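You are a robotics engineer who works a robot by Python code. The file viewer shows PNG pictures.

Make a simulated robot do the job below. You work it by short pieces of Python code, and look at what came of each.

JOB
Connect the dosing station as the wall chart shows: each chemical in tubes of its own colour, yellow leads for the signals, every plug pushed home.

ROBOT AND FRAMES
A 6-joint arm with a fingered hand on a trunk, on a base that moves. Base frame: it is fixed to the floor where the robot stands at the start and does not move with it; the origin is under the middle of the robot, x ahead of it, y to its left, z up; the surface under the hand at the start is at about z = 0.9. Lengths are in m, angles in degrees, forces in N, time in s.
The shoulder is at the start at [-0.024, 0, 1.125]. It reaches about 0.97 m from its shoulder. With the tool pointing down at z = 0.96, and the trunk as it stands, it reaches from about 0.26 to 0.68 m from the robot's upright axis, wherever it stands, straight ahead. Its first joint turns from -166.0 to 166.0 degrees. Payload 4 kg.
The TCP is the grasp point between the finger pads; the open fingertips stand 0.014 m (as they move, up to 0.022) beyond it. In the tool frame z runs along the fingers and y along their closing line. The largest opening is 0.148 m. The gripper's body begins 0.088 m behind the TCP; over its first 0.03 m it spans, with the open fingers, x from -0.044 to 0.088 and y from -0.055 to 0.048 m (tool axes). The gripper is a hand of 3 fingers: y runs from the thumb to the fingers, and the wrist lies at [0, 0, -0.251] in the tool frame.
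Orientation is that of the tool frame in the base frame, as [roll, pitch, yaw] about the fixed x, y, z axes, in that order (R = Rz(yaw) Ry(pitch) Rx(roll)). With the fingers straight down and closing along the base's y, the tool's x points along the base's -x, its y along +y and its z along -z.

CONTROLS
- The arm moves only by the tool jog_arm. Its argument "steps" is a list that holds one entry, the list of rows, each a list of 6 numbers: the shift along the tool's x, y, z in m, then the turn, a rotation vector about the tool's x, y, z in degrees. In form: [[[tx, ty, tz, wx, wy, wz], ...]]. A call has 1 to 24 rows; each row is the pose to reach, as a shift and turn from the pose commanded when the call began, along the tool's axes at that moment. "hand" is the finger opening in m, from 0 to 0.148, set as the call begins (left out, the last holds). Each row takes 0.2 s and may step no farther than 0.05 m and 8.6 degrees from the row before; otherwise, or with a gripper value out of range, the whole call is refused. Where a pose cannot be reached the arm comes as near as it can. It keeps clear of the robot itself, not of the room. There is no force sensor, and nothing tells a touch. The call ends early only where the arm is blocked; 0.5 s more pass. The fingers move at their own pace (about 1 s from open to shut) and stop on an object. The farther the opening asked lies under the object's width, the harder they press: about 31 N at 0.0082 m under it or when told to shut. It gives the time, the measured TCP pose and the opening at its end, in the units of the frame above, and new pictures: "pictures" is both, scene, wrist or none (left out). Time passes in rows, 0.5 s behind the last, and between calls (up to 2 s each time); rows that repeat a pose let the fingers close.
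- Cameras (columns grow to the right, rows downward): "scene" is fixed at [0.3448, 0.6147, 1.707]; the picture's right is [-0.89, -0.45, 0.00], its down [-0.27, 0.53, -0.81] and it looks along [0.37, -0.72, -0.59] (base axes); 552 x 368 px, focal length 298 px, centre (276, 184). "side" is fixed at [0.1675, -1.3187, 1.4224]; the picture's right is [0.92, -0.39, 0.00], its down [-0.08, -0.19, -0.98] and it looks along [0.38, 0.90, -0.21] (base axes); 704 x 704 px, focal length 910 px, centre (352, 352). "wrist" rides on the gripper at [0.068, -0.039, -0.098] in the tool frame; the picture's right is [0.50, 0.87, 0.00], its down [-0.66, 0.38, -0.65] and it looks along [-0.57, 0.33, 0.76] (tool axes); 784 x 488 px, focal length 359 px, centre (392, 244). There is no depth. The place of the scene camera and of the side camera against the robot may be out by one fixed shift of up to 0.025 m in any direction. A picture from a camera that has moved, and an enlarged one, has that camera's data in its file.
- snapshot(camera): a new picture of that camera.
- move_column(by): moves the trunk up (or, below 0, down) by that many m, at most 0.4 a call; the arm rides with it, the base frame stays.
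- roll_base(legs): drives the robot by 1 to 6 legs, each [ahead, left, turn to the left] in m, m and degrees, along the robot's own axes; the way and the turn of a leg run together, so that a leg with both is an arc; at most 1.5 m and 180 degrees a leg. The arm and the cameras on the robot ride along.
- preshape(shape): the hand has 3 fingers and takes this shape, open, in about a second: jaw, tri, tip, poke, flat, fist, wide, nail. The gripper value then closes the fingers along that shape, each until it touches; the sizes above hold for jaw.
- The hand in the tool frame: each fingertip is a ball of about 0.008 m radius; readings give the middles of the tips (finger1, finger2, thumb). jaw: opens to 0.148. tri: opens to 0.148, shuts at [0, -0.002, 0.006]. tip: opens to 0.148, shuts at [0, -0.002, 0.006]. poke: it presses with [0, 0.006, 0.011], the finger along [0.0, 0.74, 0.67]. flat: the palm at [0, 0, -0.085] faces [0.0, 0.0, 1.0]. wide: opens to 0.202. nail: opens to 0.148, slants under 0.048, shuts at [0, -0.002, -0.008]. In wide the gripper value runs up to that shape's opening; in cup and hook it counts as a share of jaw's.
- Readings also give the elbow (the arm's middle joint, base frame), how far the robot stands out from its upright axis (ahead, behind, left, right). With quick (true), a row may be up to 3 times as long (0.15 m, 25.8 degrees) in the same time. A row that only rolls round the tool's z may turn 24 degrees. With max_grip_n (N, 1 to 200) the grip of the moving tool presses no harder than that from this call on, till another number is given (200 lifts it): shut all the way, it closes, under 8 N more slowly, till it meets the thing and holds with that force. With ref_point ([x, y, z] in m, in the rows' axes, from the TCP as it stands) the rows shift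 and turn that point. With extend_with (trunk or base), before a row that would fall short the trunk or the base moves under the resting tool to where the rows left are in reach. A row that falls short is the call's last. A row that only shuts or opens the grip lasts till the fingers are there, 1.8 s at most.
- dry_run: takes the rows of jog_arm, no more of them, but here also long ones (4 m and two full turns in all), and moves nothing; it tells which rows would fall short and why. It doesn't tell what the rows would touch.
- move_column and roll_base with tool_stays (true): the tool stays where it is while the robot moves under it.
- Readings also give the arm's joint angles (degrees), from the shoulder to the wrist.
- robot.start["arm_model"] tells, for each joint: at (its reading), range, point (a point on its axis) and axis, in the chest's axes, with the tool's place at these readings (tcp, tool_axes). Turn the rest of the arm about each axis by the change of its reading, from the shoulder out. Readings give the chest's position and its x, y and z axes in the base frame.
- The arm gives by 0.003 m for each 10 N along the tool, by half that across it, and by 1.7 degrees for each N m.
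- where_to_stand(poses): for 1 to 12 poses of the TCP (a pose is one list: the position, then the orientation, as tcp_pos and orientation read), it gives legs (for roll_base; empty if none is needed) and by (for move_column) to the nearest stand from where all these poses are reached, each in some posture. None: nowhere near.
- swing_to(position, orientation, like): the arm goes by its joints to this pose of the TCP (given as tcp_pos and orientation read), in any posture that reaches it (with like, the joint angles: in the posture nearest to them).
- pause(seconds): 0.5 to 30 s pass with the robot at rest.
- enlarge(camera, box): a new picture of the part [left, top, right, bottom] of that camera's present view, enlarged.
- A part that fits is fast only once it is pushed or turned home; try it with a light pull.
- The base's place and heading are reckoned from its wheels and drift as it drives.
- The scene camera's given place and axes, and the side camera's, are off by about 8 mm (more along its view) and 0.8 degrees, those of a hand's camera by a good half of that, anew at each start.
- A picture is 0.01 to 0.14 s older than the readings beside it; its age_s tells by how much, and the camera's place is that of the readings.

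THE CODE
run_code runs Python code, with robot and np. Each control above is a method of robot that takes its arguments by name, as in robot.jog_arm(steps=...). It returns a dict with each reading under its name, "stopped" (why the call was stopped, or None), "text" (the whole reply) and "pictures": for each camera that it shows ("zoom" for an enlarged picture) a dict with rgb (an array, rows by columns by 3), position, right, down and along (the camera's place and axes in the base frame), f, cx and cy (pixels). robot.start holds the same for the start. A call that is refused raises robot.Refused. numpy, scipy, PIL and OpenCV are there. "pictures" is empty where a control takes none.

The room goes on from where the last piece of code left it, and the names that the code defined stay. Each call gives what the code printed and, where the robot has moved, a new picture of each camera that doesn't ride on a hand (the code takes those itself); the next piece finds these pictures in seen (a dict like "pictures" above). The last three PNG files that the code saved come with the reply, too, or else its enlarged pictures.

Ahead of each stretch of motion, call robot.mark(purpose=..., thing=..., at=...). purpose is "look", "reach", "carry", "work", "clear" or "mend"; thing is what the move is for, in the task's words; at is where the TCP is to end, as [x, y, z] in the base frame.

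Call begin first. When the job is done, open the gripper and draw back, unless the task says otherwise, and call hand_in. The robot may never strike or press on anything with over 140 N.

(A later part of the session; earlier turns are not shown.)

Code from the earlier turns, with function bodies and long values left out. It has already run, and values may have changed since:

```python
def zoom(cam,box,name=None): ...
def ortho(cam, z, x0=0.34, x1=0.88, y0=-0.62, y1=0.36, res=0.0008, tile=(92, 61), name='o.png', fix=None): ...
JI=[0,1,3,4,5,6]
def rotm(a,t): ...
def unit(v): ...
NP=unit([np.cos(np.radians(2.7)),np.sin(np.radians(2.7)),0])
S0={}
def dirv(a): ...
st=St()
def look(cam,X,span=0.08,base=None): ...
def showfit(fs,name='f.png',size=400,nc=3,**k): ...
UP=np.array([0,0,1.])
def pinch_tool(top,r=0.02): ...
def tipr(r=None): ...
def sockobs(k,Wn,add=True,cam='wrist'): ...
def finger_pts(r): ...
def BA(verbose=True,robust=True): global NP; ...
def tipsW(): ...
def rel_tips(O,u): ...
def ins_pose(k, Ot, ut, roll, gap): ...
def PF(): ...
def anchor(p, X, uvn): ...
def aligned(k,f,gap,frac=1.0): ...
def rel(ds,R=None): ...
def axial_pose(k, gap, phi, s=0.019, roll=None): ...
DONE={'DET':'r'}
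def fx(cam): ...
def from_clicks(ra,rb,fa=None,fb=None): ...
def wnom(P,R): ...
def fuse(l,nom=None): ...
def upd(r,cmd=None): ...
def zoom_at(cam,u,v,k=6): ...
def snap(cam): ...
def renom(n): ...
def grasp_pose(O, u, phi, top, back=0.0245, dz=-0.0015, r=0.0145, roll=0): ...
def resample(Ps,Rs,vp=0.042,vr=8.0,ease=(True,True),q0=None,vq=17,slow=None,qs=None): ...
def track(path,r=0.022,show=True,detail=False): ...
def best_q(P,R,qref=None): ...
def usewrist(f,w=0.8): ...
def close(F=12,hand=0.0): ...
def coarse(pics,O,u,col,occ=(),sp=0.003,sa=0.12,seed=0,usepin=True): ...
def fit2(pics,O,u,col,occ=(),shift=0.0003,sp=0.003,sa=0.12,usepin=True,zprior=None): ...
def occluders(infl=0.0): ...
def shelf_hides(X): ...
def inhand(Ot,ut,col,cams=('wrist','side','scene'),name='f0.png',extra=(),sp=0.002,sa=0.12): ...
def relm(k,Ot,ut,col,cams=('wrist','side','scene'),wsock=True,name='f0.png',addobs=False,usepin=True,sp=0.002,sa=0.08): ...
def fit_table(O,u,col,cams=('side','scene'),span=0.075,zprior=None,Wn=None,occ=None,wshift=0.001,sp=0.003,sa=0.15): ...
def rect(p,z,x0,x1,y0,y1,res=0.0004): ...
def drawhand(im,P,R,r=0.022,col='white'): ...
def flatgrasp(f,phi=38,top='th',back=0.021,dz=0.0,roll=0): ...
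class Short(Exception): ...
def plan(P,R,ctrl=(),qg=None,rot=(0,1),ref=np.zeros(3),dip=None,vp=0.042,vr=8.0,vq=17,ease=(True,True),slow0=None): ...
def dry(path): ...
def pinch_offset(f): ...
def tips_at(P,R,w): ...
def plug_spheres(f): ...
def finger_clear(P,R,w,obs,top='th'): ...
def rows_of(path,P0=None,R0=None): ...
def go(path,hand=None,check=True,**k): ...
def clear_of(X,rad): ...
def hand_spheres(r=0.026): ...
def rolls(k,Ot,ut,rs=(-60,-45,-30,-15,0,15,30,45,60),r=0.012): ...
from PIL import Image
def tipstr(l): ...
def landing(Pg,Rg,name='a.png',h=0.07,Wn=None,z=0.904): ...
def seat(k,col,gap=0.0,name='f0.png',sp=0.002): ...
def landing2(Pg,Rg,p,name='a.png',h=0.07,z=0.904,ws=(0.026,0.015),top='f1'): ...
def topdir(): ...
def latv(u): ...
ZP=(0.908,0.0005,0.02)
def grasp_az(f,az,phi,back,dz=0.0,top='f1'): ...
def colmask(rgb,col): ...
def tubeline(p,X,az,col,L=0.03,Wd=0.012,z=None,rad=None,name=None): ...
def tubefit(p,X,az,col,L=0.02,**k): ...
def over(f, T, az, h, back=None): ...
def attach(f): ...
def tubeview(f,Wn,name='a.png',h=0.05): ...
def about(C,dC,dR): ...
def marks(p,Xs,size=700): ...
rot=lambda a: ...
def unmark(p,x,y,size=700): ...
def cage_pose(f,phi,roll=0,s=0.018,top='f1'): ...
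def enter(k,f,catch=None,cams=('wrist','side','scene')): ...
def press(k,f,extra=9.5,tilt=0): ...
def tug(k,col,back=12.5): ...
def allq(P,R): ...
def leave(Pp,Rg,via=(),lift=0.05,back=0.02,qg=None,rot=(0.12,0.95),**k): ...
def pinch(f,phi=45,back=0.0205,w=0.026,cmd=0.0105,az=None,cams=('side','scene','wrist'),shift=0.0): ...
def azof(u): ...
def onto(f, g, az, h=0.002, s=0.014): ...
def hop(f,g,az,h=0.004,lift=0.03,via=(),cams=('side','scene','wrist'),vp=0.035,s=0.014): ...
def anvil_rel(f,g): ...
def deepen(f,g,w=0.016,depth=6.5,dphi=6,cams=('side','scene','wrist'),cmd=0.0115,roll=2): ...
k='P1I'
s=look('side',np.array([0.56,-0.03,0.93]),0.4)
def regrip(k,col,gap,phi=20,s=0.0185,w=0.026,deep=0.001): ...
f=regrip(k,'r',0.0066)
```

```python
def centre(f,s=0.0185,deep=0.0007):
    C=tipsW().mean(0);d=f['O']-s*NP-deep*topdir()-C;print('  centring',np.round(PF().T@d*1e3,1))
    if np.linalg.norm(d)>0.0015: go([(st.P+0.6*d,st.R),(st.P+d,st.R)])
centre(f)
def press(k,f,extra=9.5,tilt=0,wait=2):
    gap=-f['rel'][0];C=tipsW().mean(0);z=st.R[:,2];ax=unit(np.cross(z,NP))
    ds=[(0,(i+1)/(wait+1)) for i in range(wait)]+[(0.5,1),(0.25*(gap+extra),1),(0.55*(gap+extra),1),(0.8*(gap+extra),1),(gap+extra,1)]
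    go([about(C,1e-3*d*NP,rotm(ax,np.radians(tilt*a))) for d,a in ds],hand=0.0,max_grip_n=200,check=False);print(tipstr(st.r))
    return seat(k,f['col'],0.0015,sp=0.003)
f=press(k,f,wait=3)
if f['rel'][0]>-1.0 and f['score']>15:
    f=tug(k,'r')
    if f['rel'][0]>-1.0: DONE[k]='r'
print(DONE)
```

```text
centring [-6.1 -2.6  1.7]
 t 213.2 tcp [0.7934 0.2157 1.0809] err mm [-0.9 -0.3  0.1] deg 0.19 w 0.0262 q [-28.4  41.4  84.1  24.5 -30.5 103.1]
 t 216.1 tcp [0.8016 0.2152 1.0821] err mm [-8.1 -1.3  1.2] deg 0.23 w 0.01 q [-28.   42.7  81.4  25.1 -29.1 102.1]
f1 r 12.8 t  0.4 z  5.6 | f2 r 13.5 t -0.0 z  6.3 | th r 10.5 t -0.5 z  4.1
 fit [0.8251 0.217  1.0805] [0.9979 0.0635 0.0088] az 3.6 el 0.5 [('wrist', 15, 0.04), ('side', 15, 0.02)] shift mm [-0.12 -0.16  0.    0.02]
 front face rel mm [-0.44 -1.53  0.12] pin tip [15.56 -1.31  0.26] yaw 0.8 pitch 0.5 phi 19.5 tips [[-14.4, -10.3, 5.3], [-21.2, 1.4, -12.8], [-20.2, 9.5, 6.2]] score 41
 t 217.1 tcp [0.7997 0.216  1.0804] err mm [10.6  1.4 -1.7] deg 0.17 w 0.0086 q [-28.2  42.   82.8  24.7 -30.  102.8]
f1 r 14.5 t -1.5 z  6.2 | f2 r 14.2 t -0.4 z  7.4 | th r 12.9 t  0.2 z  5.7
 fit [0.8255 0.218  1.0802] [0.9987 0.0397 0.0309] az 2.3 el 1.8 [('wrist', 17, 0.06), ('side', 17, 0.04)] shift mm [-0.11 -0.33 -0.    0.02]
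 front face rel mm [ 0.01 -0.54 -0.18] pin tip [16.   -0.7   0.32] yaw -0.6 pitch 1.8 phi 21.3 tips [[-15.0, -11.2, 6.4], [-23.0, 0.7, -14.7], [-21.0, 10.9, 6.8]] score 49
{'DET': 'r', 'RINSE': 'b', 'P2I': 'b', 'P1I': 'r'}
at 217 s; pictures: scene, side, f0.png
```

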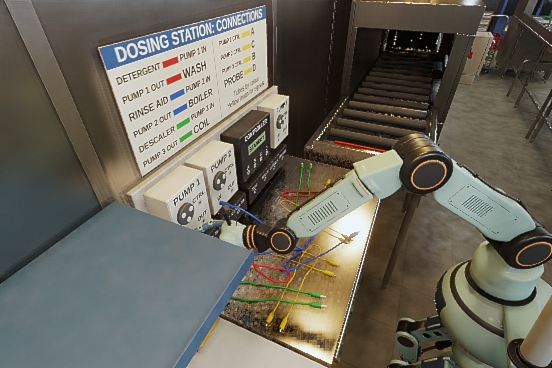

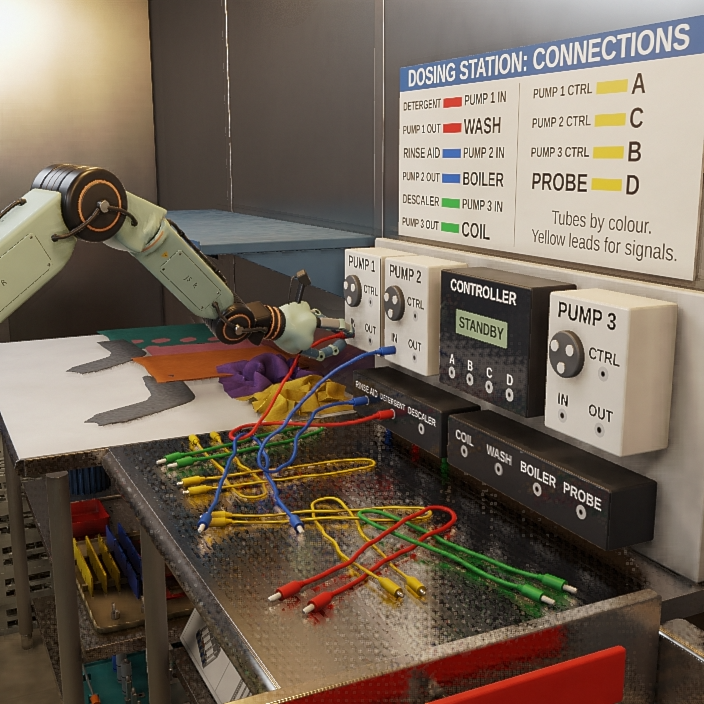

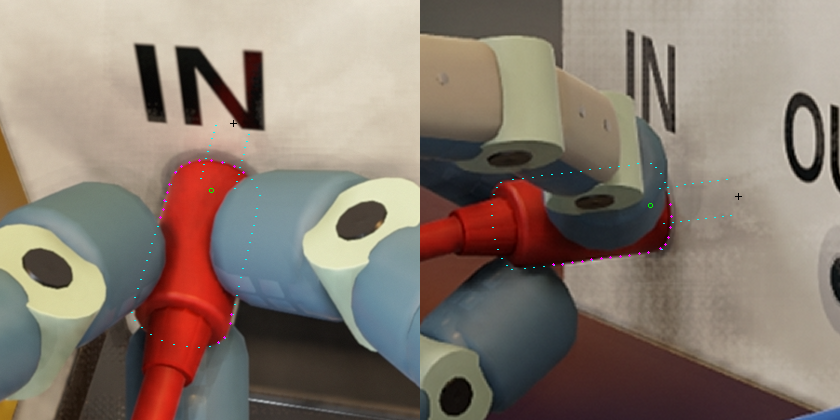

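```python
o=ortho('scene',0.905,fix=fx('scene'),name='o.png',x0=0.38,x1=0.72,y0=-0.32,y1=0.22,res=0.0004)
s=look('side',np.array([0.45,-0.16,0.91]),0.12);Image.fromarray(s['rgb']).save('a.png')
fo=fit_table(np.array([0.438,-0.185,0.910]),unit(dirv(-118)+[0,0,-0.2]),'b',sp=0.006,sa=0.2);showfit([fo],'f.png',480,2)
```

```text
fit [ 0.4356 -0.1741  0.9158] [-0.4577 -0.8877 -0.0501] az -117.3 el -2.9 [('side', 42, 0.04), ('scene', 14, 0.08)] shift mm [-0.    0.   -0.01 -0.01]
  score 54
at 217 s; pictures: o.png, a.png, f.png
```

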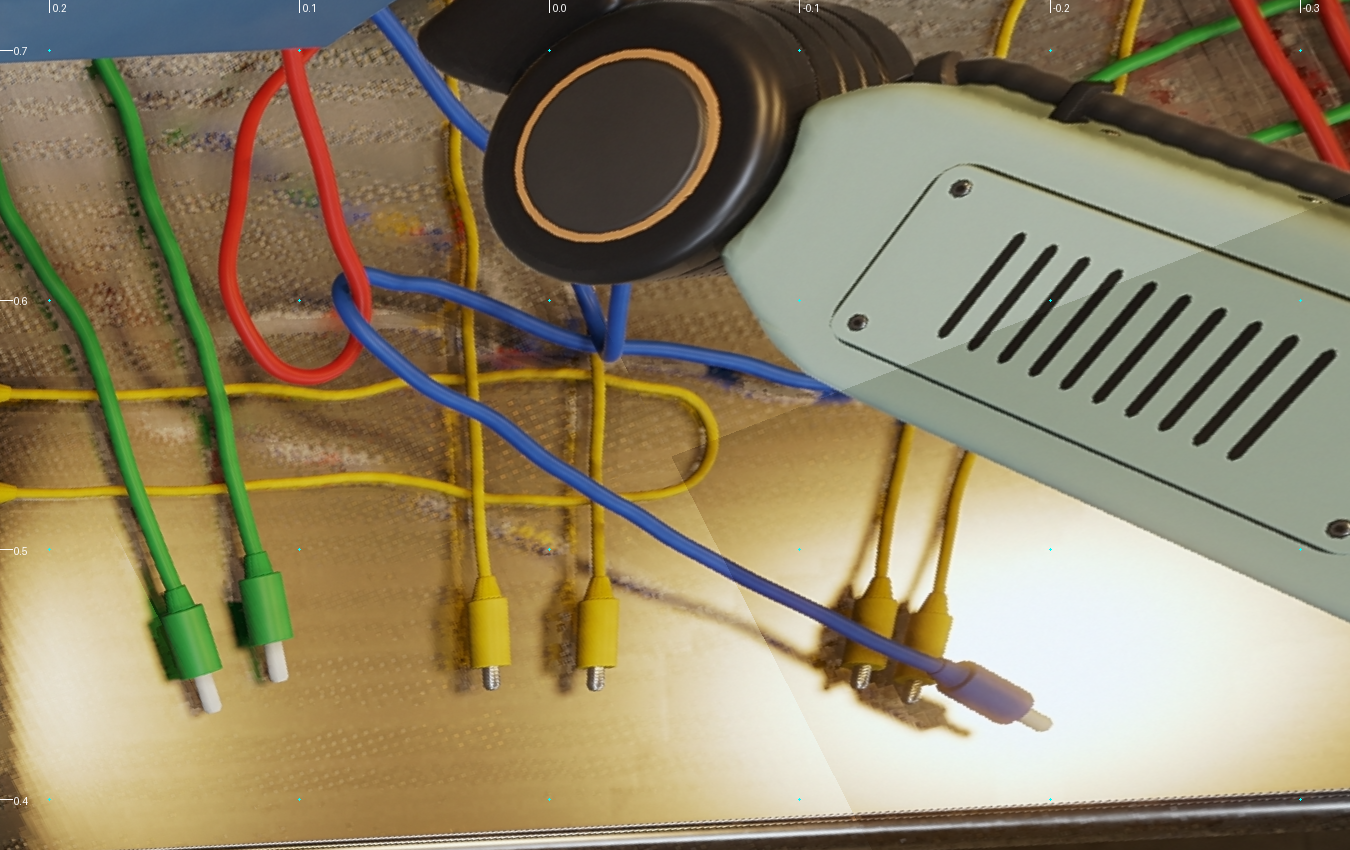

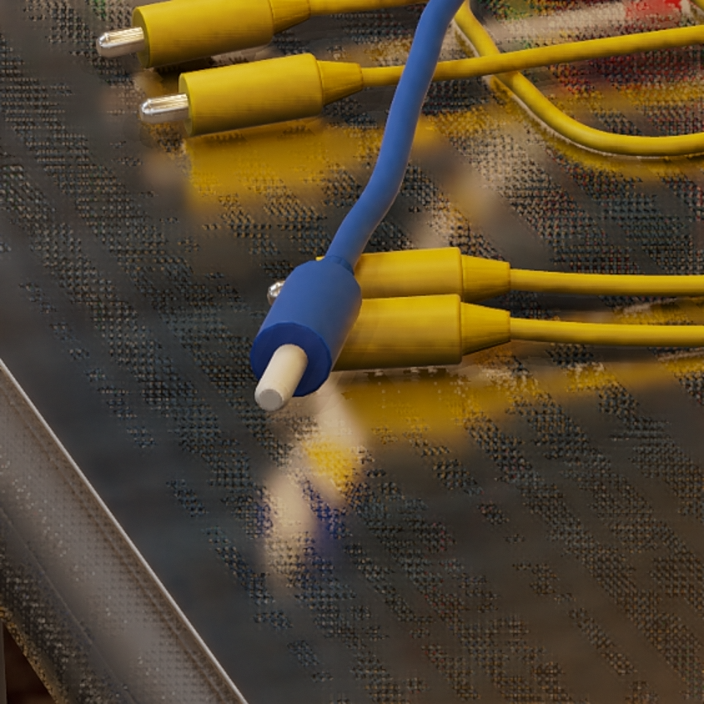

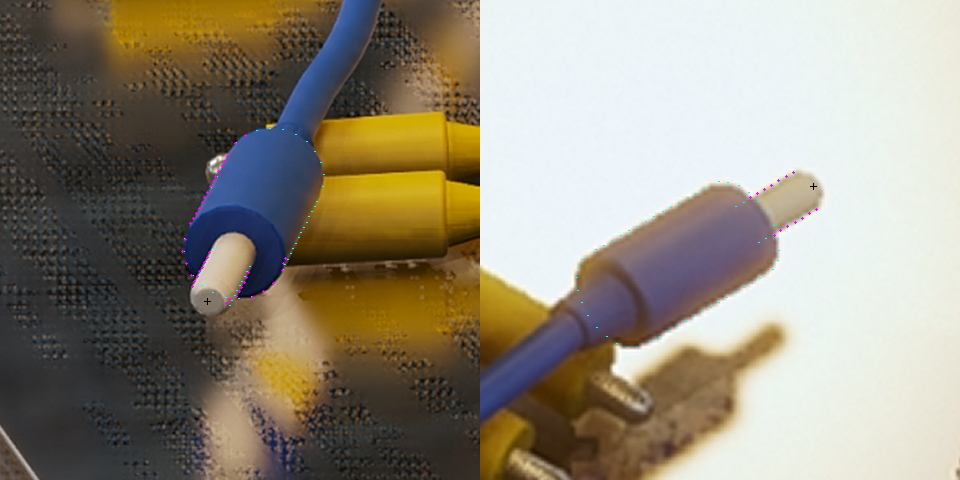

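```python
o1=ortho('scene',0.904,0.34,0.88,-0.62,0.36,0.0008,name='o1.png',fix=fx('scene'))
p=robot.snapshot(camera='side')['pictures']['side'];Image.fromarray(p['rgb']).resize((1056,1056)).save('s.png')
p=robot.snapshot(camera='scene')['pictures']['scene'];Image.fromarray(p['rgb']).resize((1104,736)).save('c.png')
```

```text
at 217 s; pictures: o1.png, s.png, c.png
```

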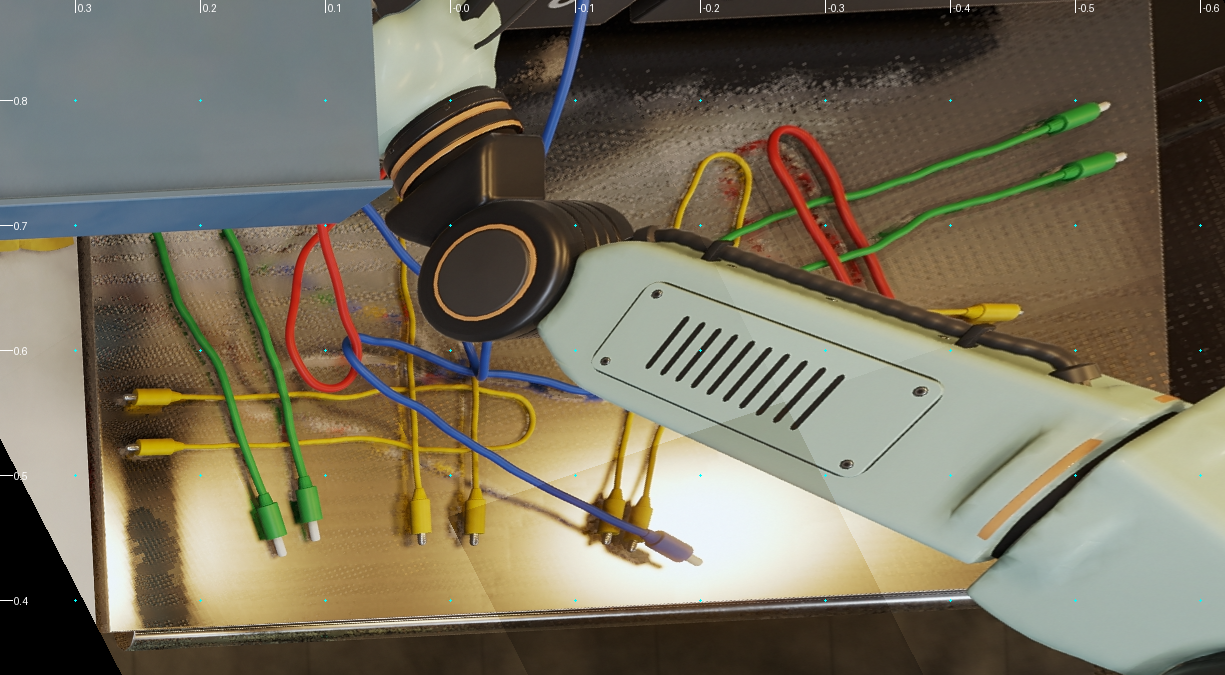

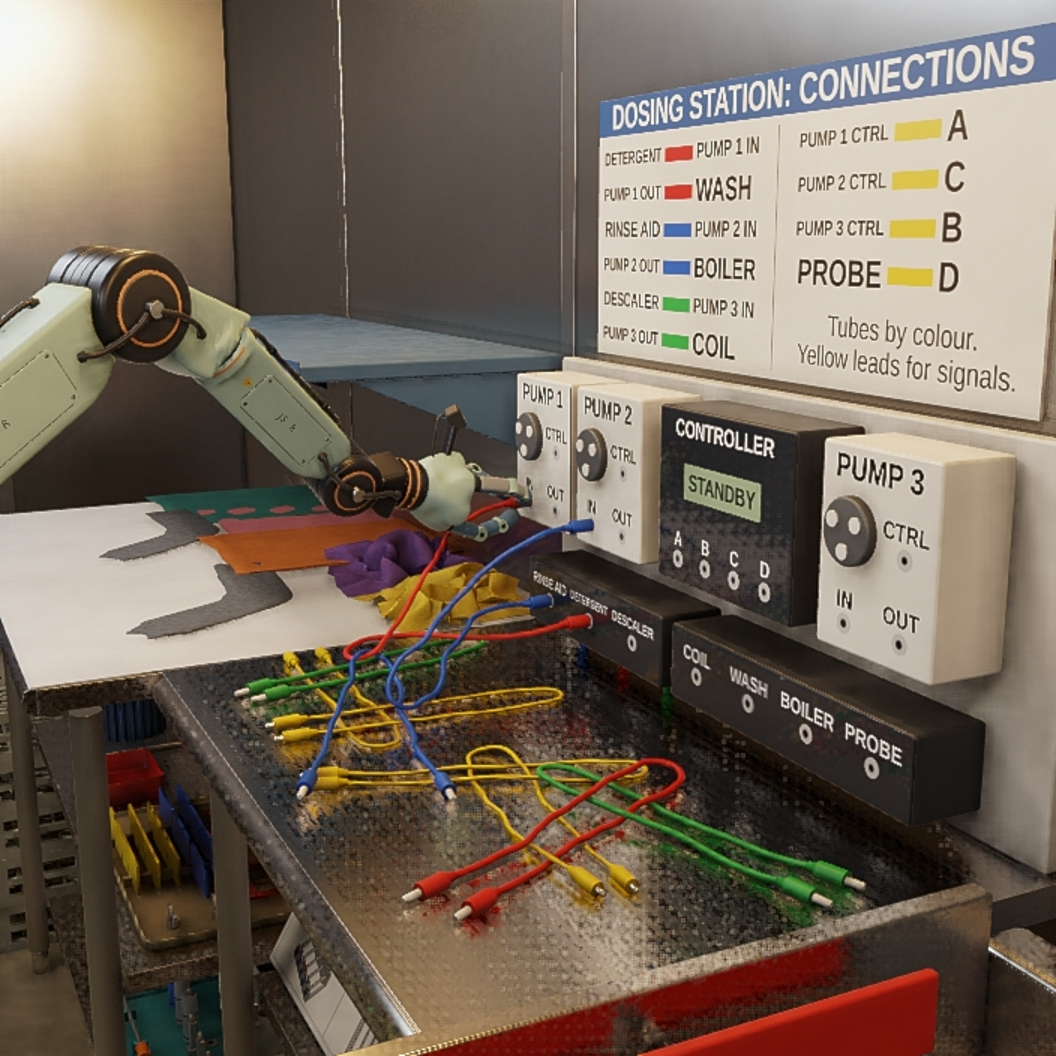

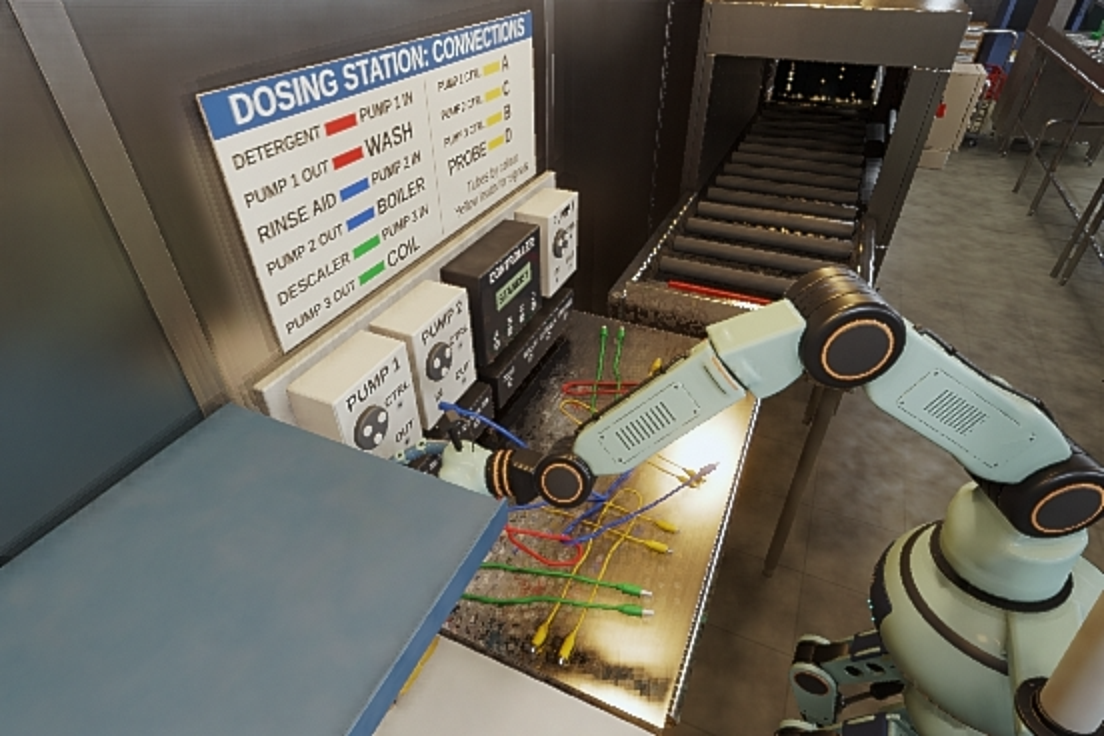

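```python
z=zoom('side',[170,380,350,560],'a.png')
z=look('scene',[0.58,0.04,0.92],0.26);Image.fromarray(z['rgb']).resize((1104,736)).save('b.png')
print(fo['O'],fo['u'])
fo2=fit_table(fo['O'],fo['u'],'b',sp=0.002,sa=0.1);showfit([fo2],'f0.png',500,2);print(fo2['O'],fo2['u'],azof(fo2['u']))
```

```text
[ 0.4356 -0.1741  0.9158] [-0.4577 -0.8877 -0.0501]
 fit [ 0.4355 -0.1744  0.9158] [-0.4607 -0.8858 -0.0552] az -117.5 el -3.2 [('side', 43, 0.03), ('scene', 14, 0.09)] shift mm [-0. -0. -0.  0.]
  score 58
[ 0.4355 -0.1744  0.9158] [-0.4607 -0.8858 -0.0552] -117.48037281846162
at 217 s; pictures: a.png, b.png, f0.png
```

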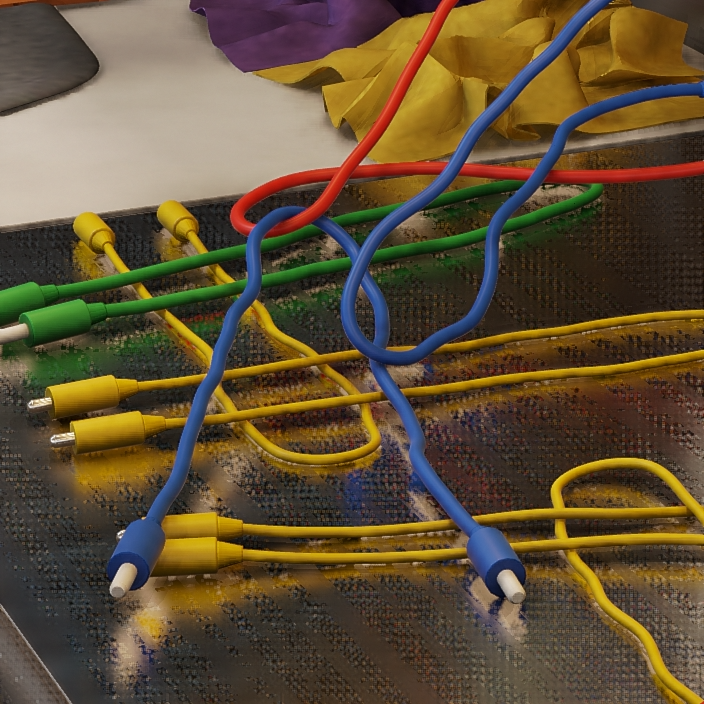

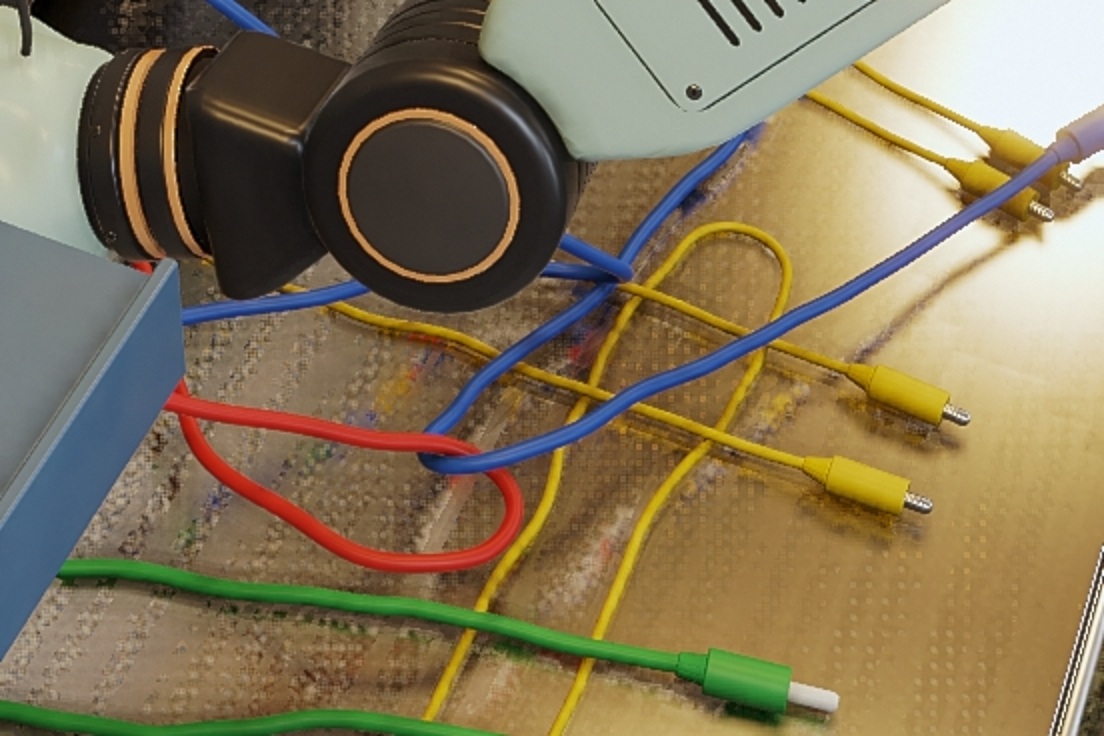

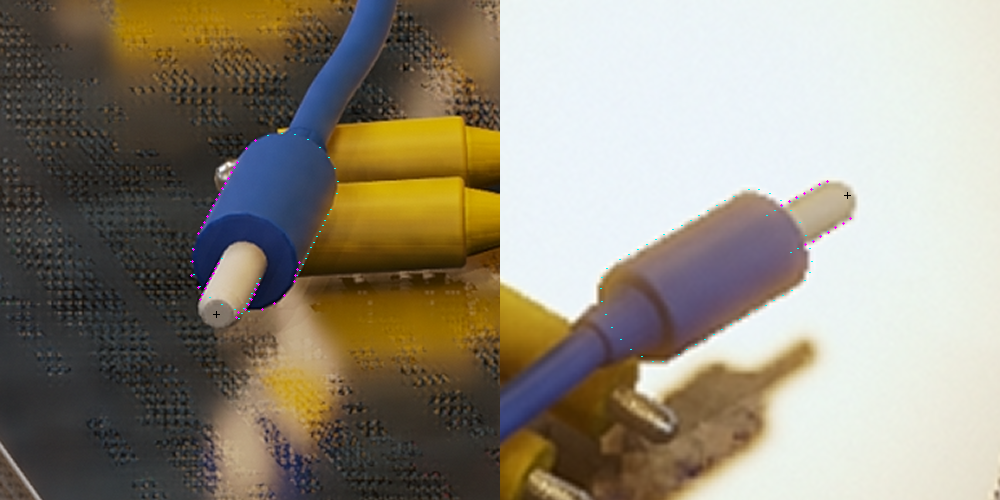

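```python
r1=fit_table(np.array([0.473,-0.388,0.908]),dirv(-157),'r',cams=('side',),zprior=ZP)
r2=fit_table(np.array([0.498,-0.430,0.908]),dirv(-149),'r',cams=('side',),zprior=ZP)
showfit([r1,r2],'f0.png',500,2)
Pg,Rg=flatgrasp(r2,45,'f1',back=0.0205);print(Pg,allq(Pg,Rg))
Pg1,Rg1=flatgrasp(r1,45,'f1',back=0.0205);print(Pg1,allq(Pg1,Rg1))
st.target='P1I'
path,bad,worst=leave(Pg+0.024*UP,Rg,via=[np.array([0.58,0.05,1.22]),np.array([0.52,-0.33,1.12])],lift=0.05,back=0.03)
for (P,R),q in zip(path,st.planq): print(P,np.round(q[JI]),np.round(R[:,2],2))
o=ortho('side',0.904,0.36,0.88,-0.62,0.0,0.0006,tile=(117,117),name='o1.png',fix=fx('side'))
```

```text
 fit [ 0.473  -0.3891  0.9081] [-0.9173 -0.3975 -0.0209] az -156.6 el -1.2 [('side', 46, 0.06)] shift mm [-0.    0.01]
  score 40
 fit [ 0.4979 -0.4302  0.9079] [-0.8585 -0.5128  0.0068] az -149.1 el 0.4 [('side', 40, 0.05)] shift mm [-0.   -0.01]
  score 29
[ 0.5139 -0.4207  0.9163] [[18, 55, 64, -30, 87, -159], [18, 55, 64, 150, -87, 21]]
[ 0.49   -0.3817  0.9163] [[17, 52, 70, -25, 88, -151], [17, 52, 70, 155, -88, 29]]
 rows 26 q end [ 18.  53.  64. 150. -89.  20.] min|J6| 30 bad [] clear {'panel': (0.0081, 'f1tip', 0), 'headP1I': (0.0161, 'thtip', 1), 'table': (0.0187, 'f2tip', 25)}
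[0.7956 0.2114 1.0849] [-28.  41.  84.  25. -30. 103.] [ 0.93  0.27 -0.25]
[0.7865 0.2022 1.0929] [-28.  38.  87.  25. -30. 103.] [ 0.93  0.27 -0.26]
[0.7652 0.1805 1.107 ] [-27.  33.  94.  25. -30. 102.] [ 0.93  0.25 -0.28]
[0.7399 0.1516 1.1201] [-28.  28. 100.  33. -34.  97.] [ 0.94  0.17 -0.28]
[0.7157 0.1204 1.1295] [-29.  24. 106.  41. -37.  92.] [ 0.95  0.09 -0.29]
[0.6929 0.0874 1.1359] [-29.  20. 111.  47. -40.  88.] [ 0.95 -0.   -0.3 ]
[0.6716 0.053  1.1397] [-29.  17. 115.  54. -43.  84.] [ 0.95 -0.09 -0.31]
[0.6518 0.0176 1.1409] [-29.  14. 119.  60. -46.  80.] [ 0.93 -0.19 -0.33]
[ 0.6334 -0.0186  1.1398] [-28.  12. 121.  66. -49.  76.] [ 0.89 -0.29 -0.34]
[ 0.6164 -0.0554  1.1366] [-27.  11. 123.  71. -52.  72.] [ 0.85 -0.38 -0.36]
[ 0.6007 -0.0925  1.1314] [-25.  10. 124.  77. -54.  69.] [ 0.79 -0.49 -0.38]
[ 0.5863 -0.1297  1.1241] [-23.  10. 124.  82. -57.  65.] [ 0.71 -0.58 -0.4 ]
[ 0.5734 -0.1659  1.115 ] [-20.  11. 123.  88. -59.  61.] [ 0.61 -0.67 -0.42]
[ 0.5625 -0.1995  1.1049] [-17.  13. 121.  93. -62.  58.] [ 0.5  -0.75 -0.43]
[ 0.5532 -0.2309  1.0938] [-14.  16. 119.  98. -64.  55.] [ 0.38 -0.81 -0.45]
[ 0.5451 -0.2602  1.0818] [-11.  19. 115. 103. -67.  51.] [ 0.25 -0.85 -0.46]
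[ 0.5381 -0.2877  1.0689] [ -8.  22. 111. 108. -69.  48.] [ 0.12 -0.87 -0.48]
[ 0.5322 -0.3135  1.0552] [ -4.  26. 106. 113. -71.  45.] [-0.01 -0.87 -0.49]
[ 0.5271 -0.3373  1.0406] [ -1.  30. 101. 118. -74.  41.] [-0.14 -0.85 -0.51]
[ 0.5229 -0.359   1.0252] [  3.  34.  95. 124. -76.  38.] [-0.26 -0.8  -0.54]
[ 0.5196 -0.3782  1.0093] [  7.  38.  88. 129. -79.  34.] [-0.37 -0.73 -0.57]
[ 0.5171 -0.3943  0.993 ] [ 10.  42.  81. 135. -82.  30.] [-0.46 -0.64 -0.61]
[ 0.5154 -0.4069  0.9769] [ 13.  45.  74. 141. -85.  26.] [-0.53 -0.54 -0.65]
[ 0.5144 -0.4148  0.9632] [ 16.  49.  69. 147. -87.  23.] [-0.58 -0.43 -0.69]
[ 0.514  -0.4189  0.9523] [ 18.  51.  65. 150. -89.  20.] [-0.6  -0.37 -0.71]
[ 0.5139 -0.4207  0.9403] [ 18.  53.  64. 150. -89.  20.] [-0.61 -0.36 -0.71]
at 217 s; pictures: f0.png, o1.png
```

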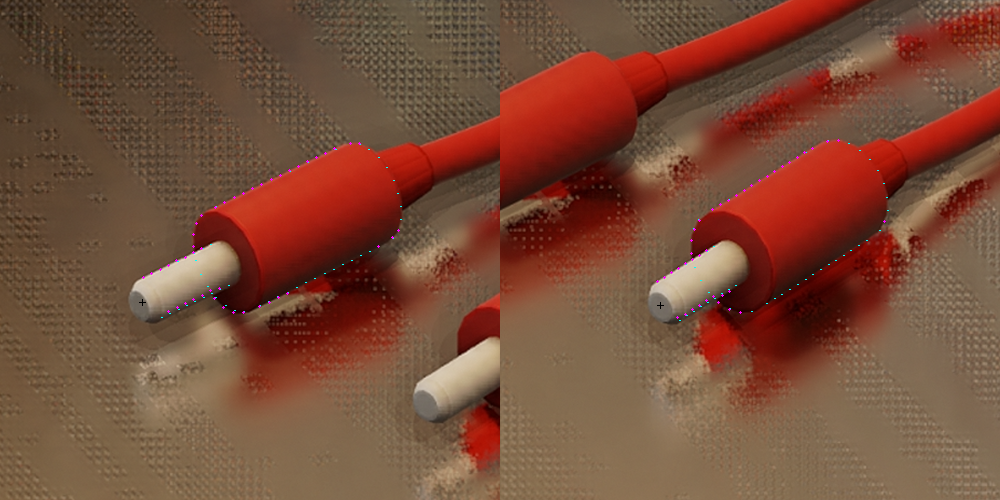

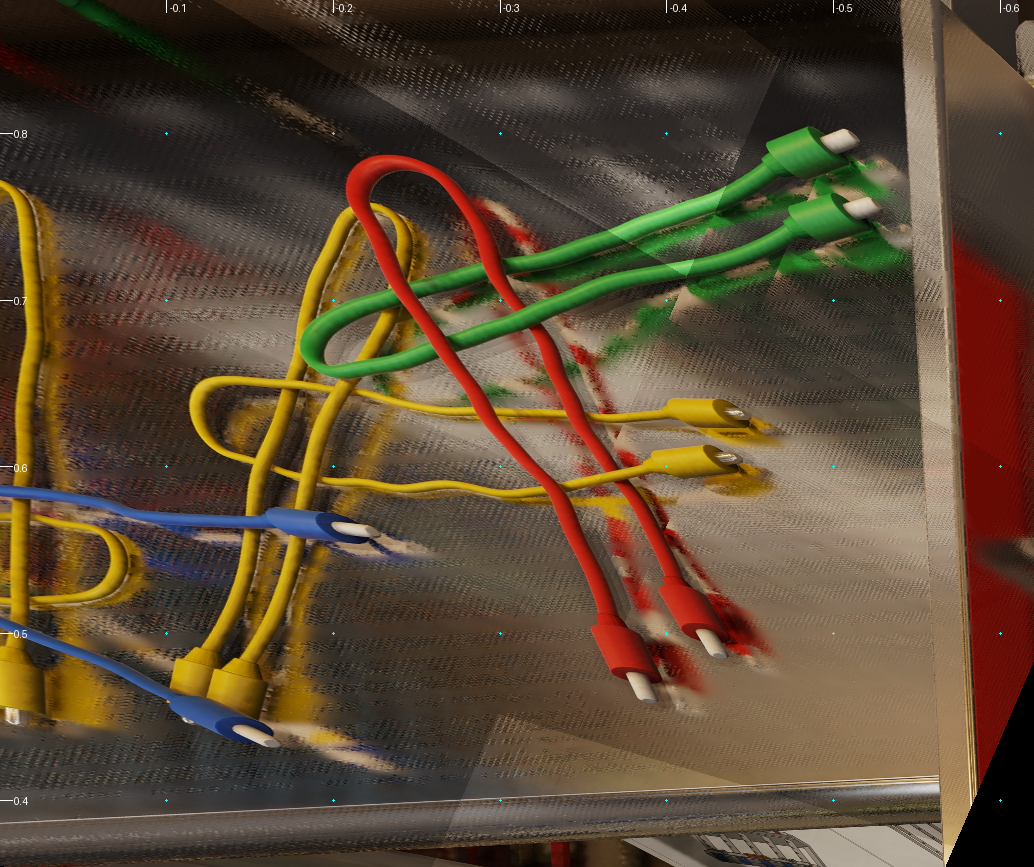

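```python
z=look('side',[0.60,-0.37,0.905],0.12);Image.fromarray(z['rgb']).save('a.png')
z=look('side',[0.66,-0.23,0.905],0.2);Image.fromarray(z['rgb']).save('b.png')
```

```text
at 217 s; pictures: a.png, b.png
```

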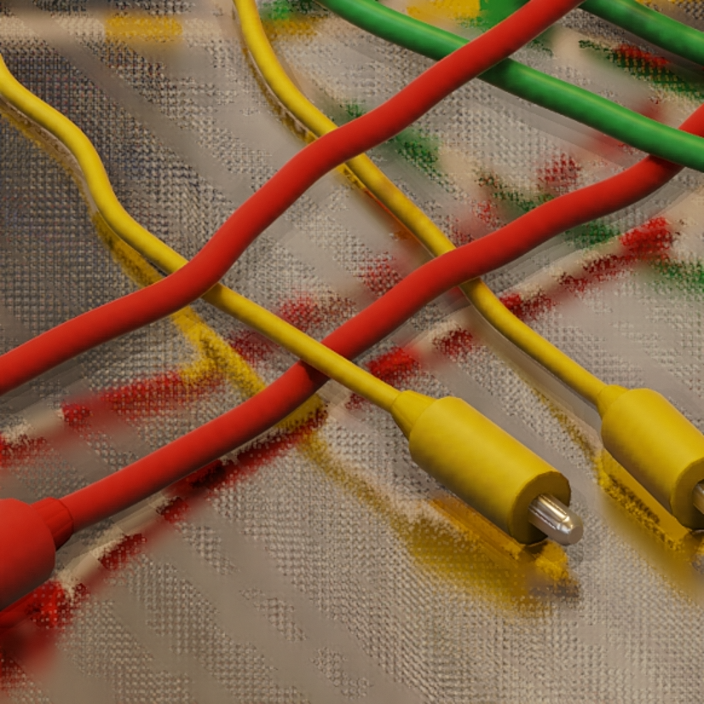

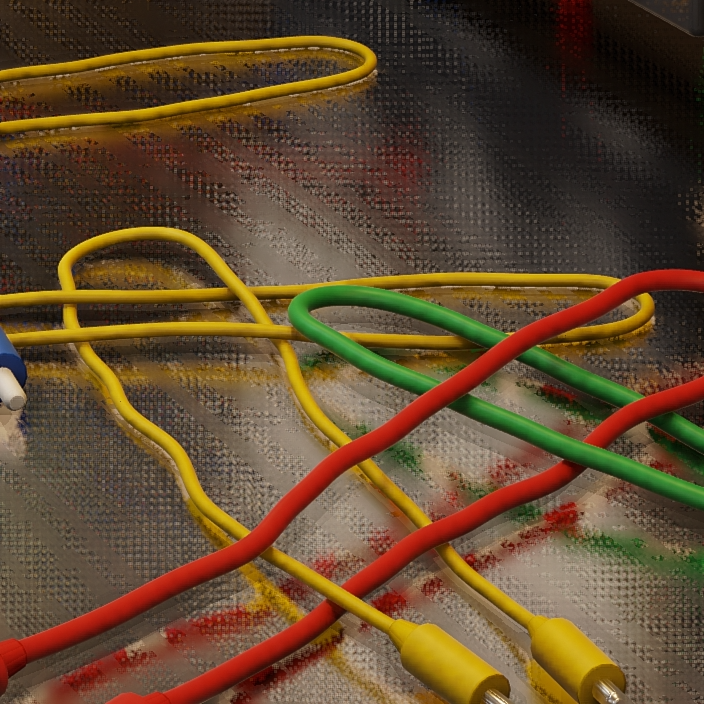

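```python
Pg,Rg=flatgrasp(r1,45,'f1',back=0.0205)
st.target='P1I'
path,bad,worst=leave(Pg+0.024*UP,Rg,via=[np.array([0.56,0.05,1.24]),np.array([0.50,-0.31,1.12])],lift=0.055,back=0.03)
assert not bad
robot.mark(purpose='reach',thing='red tube plug for PUMP 1 OUT',at=list(map(float,Pg)))
go(path,hand=0.026,max_grip_n=15)
st.target=None
Wn=snap('wrist')
f=fit_table(r1['O'],r1['u'],'r',cams=('side','scene','wrist'),zprior=ZP,Wn=Wn)
g=fit_table(r2['O'],r2['u'],'r',cams=('side','scene','wrist'),zprior=ZP,Wn=Wn)
showfit([f,g],'f0.png',380,3)
Pg,Rg=flatgrasp(f,45,'f1',back=0.0205);landing2(Pg,Rg,Wn)
```

```text
rows 26 q end [ 17.  50.  70. 155. -90.  28.] min|J6| 30 bad [] clear {'panel': (0.008, 'f1tip', 0), 'headP1I': (0.0154, 'thtip', 1), 'table': (0.0187, 'f2tip', 25)}
 t 220.2 tcp [ 0.5524 -0.1595  1.1212] err mm [0.5 0.5 3. ] deg 0.49 w 0.0256 q [-22.1   8.6 125.   91.8 -60.2  63.5]
 t 223.2 tcp [ 0.4875 -0.3832  0.9393] err mm [-2.5 -1.5 -1. ] deg 0.22 w 0.0256 q [ 17.   49.9  70.3 154.7 -89.4  28.1]
 fit [ 0.4728 -0.3885  0.9077] [-0.9285 -0.3692 -0.04  ] az -158.3 el -2.3 [('side', 48, 0.07), ('scene', 32, 0.13), ('wrist', 43, 0.07)] shift mm [-0.02 -0.04 -0.11 -0.03  0.03 -0.46]
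  score 102
 fit [ 0.498  -0.4299  0.9077] [-0.8592 -0.5117  0.0065] az -149.2 el 0.4 [('side', 40, 0.06), ('scene', 21, 0.22), ('wrist', 59, 0.11)] shift mm [-0.04 -0.02 -0.02  0.16 -0.14 -0.19]
  score 81
at 223 s; pictures: scene, side, f0.png, a.png
```

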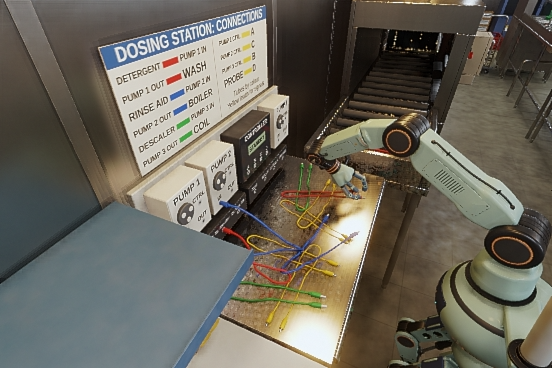

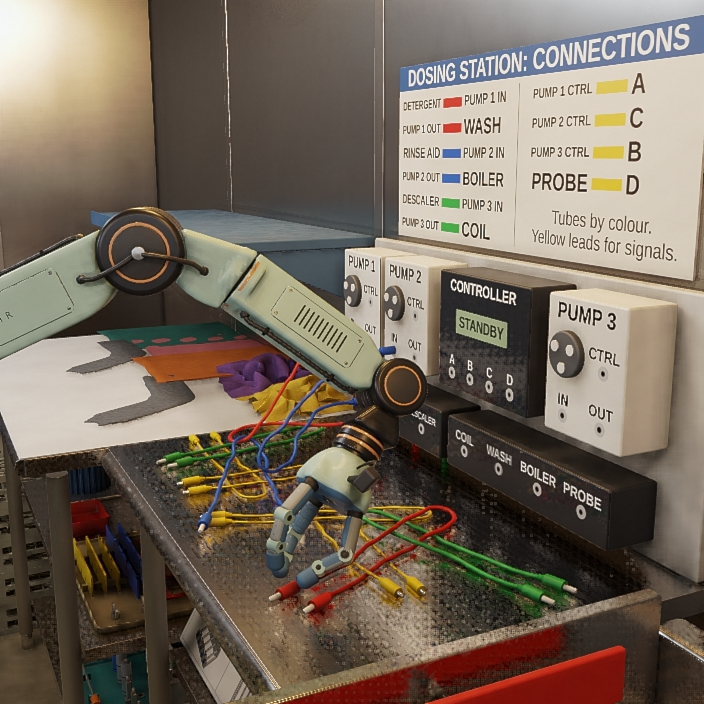

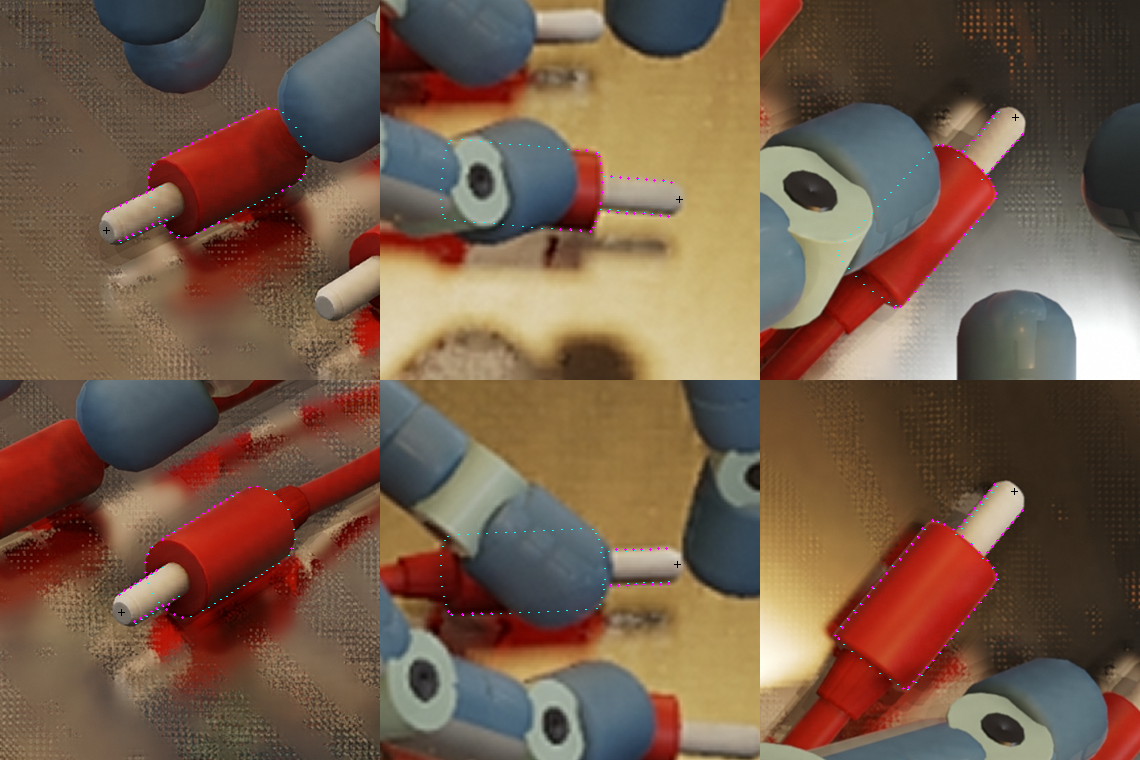

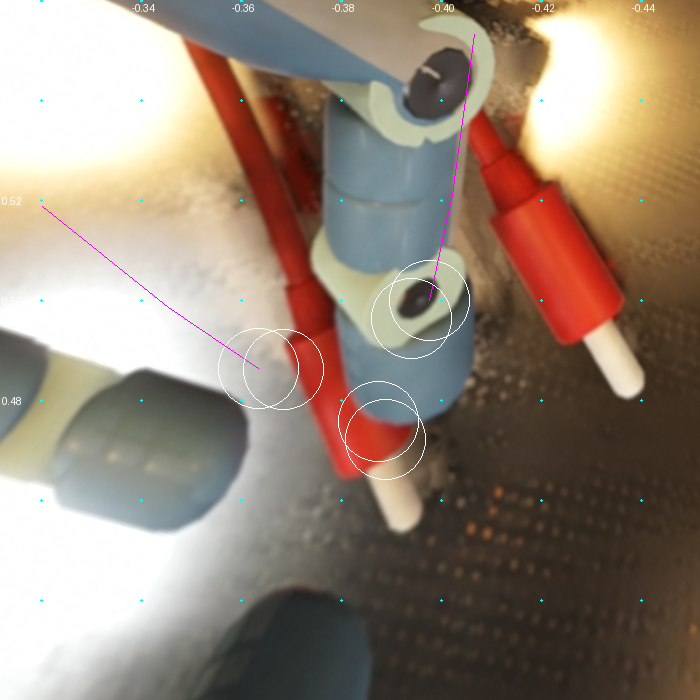

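```python
usewrist(f,0.6)
f=pinch(f)
```

```text
t 224.1 tcp [ 0.4901 -0.3818  0.9203] err mm [ 0.  -0.2  0.7] deg 0.21 w 0.0261 q [ 17.   52.6  68.3 155.5 -89.4  29.6]
  open [[0.3, 0.7, 23.0], [-21.7, -18.8, -0.1], [-22.8, 18.0, 0.9]]
 t 224.9 tcp [ 0.4905 -0.3822  0.9173] err mm [ 0.2 -0.   0.4] deg 0.07 w 0.0181 q [ 17.   52.9  68.1 155.5 -89.2  29.6]
f1 r 10.2 t -0.1 z  3.3 | f2 r 15.5 t -0.9 z  5.5 | th r 14.4 t -0.4 z  4.4 [0.9222 0.9084 0.9089]
 fit [ 0.4723 -0.3892  0.9077] [-0.9137 -0.4049 -0.0339] az -156.1 el -1.9 [('side', 32, 0.08), ('scene', 34, 0.14), ('wrist', 19, 0.12)] shift mm [-0.05 -0.08 -0.2   0.04 -0.03 -0.26]
  score 74
[[-10.4, 0.6, 14.2], [-21.1, -12.9, 0.0], [-21.2, 13.3, 0.5]] (np.float64(0.276936099784088), np.float64(-21.145736052640288))
at 225 s; pictures: scene, side, f0.png
```

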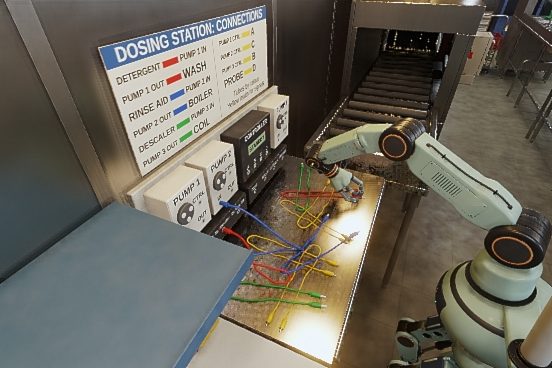

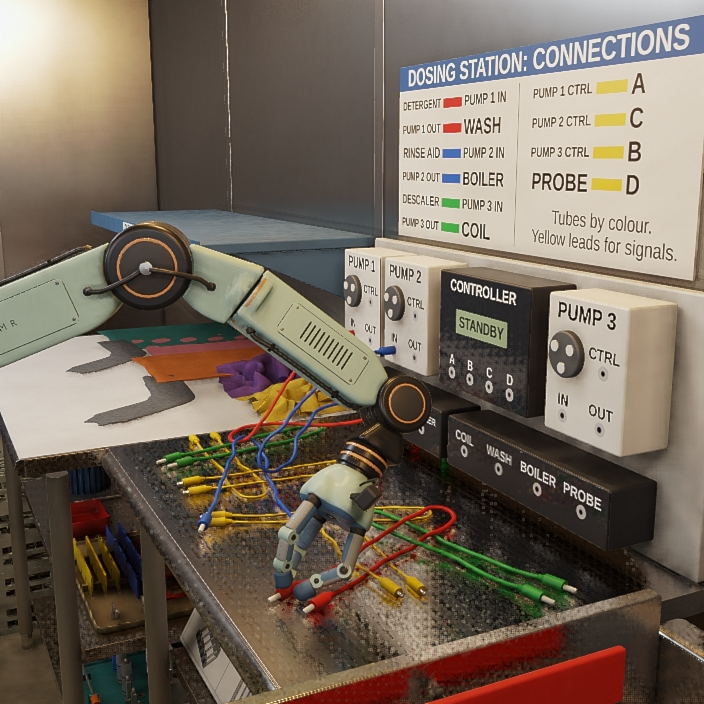

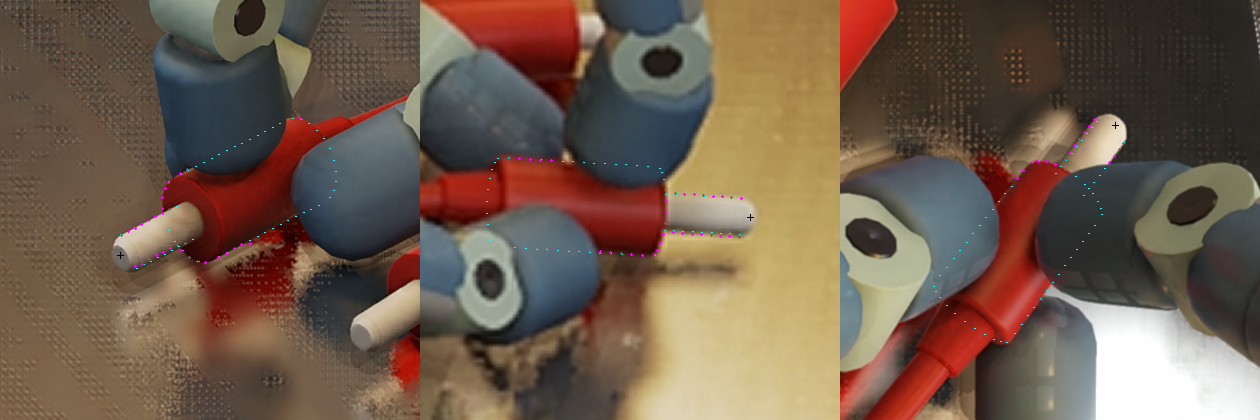

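```python
robot.mark(purpose='carry',thing='red tube plug: rest it on its twin for a deeper grip',at=list(map(float,onto(f,g,azof(g['u']))[0])))
f=hop(f,g,azof(g['u']),lift=0.04)
```

```text
rows 4 q end [ 19.  54.  63. 151. -90.  21.] min|J6| 89 bad [] clear {'table': (0.0129, 'f2tip', 0)}
 t 226.2 tcp [ 0.5073 -0.4242  0.9342] err mm [-1.8  0.1 -1.5] deg 0.39 w 0.017 q [ 18.8  54.   62.8 150.7 -89.8  21.3]
f1 r 11.7 t -0.4 z  3.9 | f2 r 17.2 t  1.0 z  6.2 | th r 14.4 t -0.2 z  4.0 [0.9398 0.9232 0.9262]
 fit [ 0.4904 -0.4332  0.9237] [-0.8614 -0.5077 -0.0161] az -149.5 el -0.9 [('side', 29, 0.13), ('scene', 38, 0.1), ('wrist', 25, 0.08)] shift mm [-0.22  0.04  0.21 -0.18 -0.06  0.03]
 in hand [0.0051 0.0031 0.0211] [0.6162 0.3152 0.7218] phi 43.8 tips [[-8.4, 0.8, 16.0], [-21.9, -13.5, -0.9], [-21.1, 13.2, 2.1]] score 82
(np.float64(0.6321586108058816), np.float64(-21.52492203546926)) anvil rel [-13.2  -0.9   1.2  -0.3]
at 226 s; pictures: scene, side, f1.png
```

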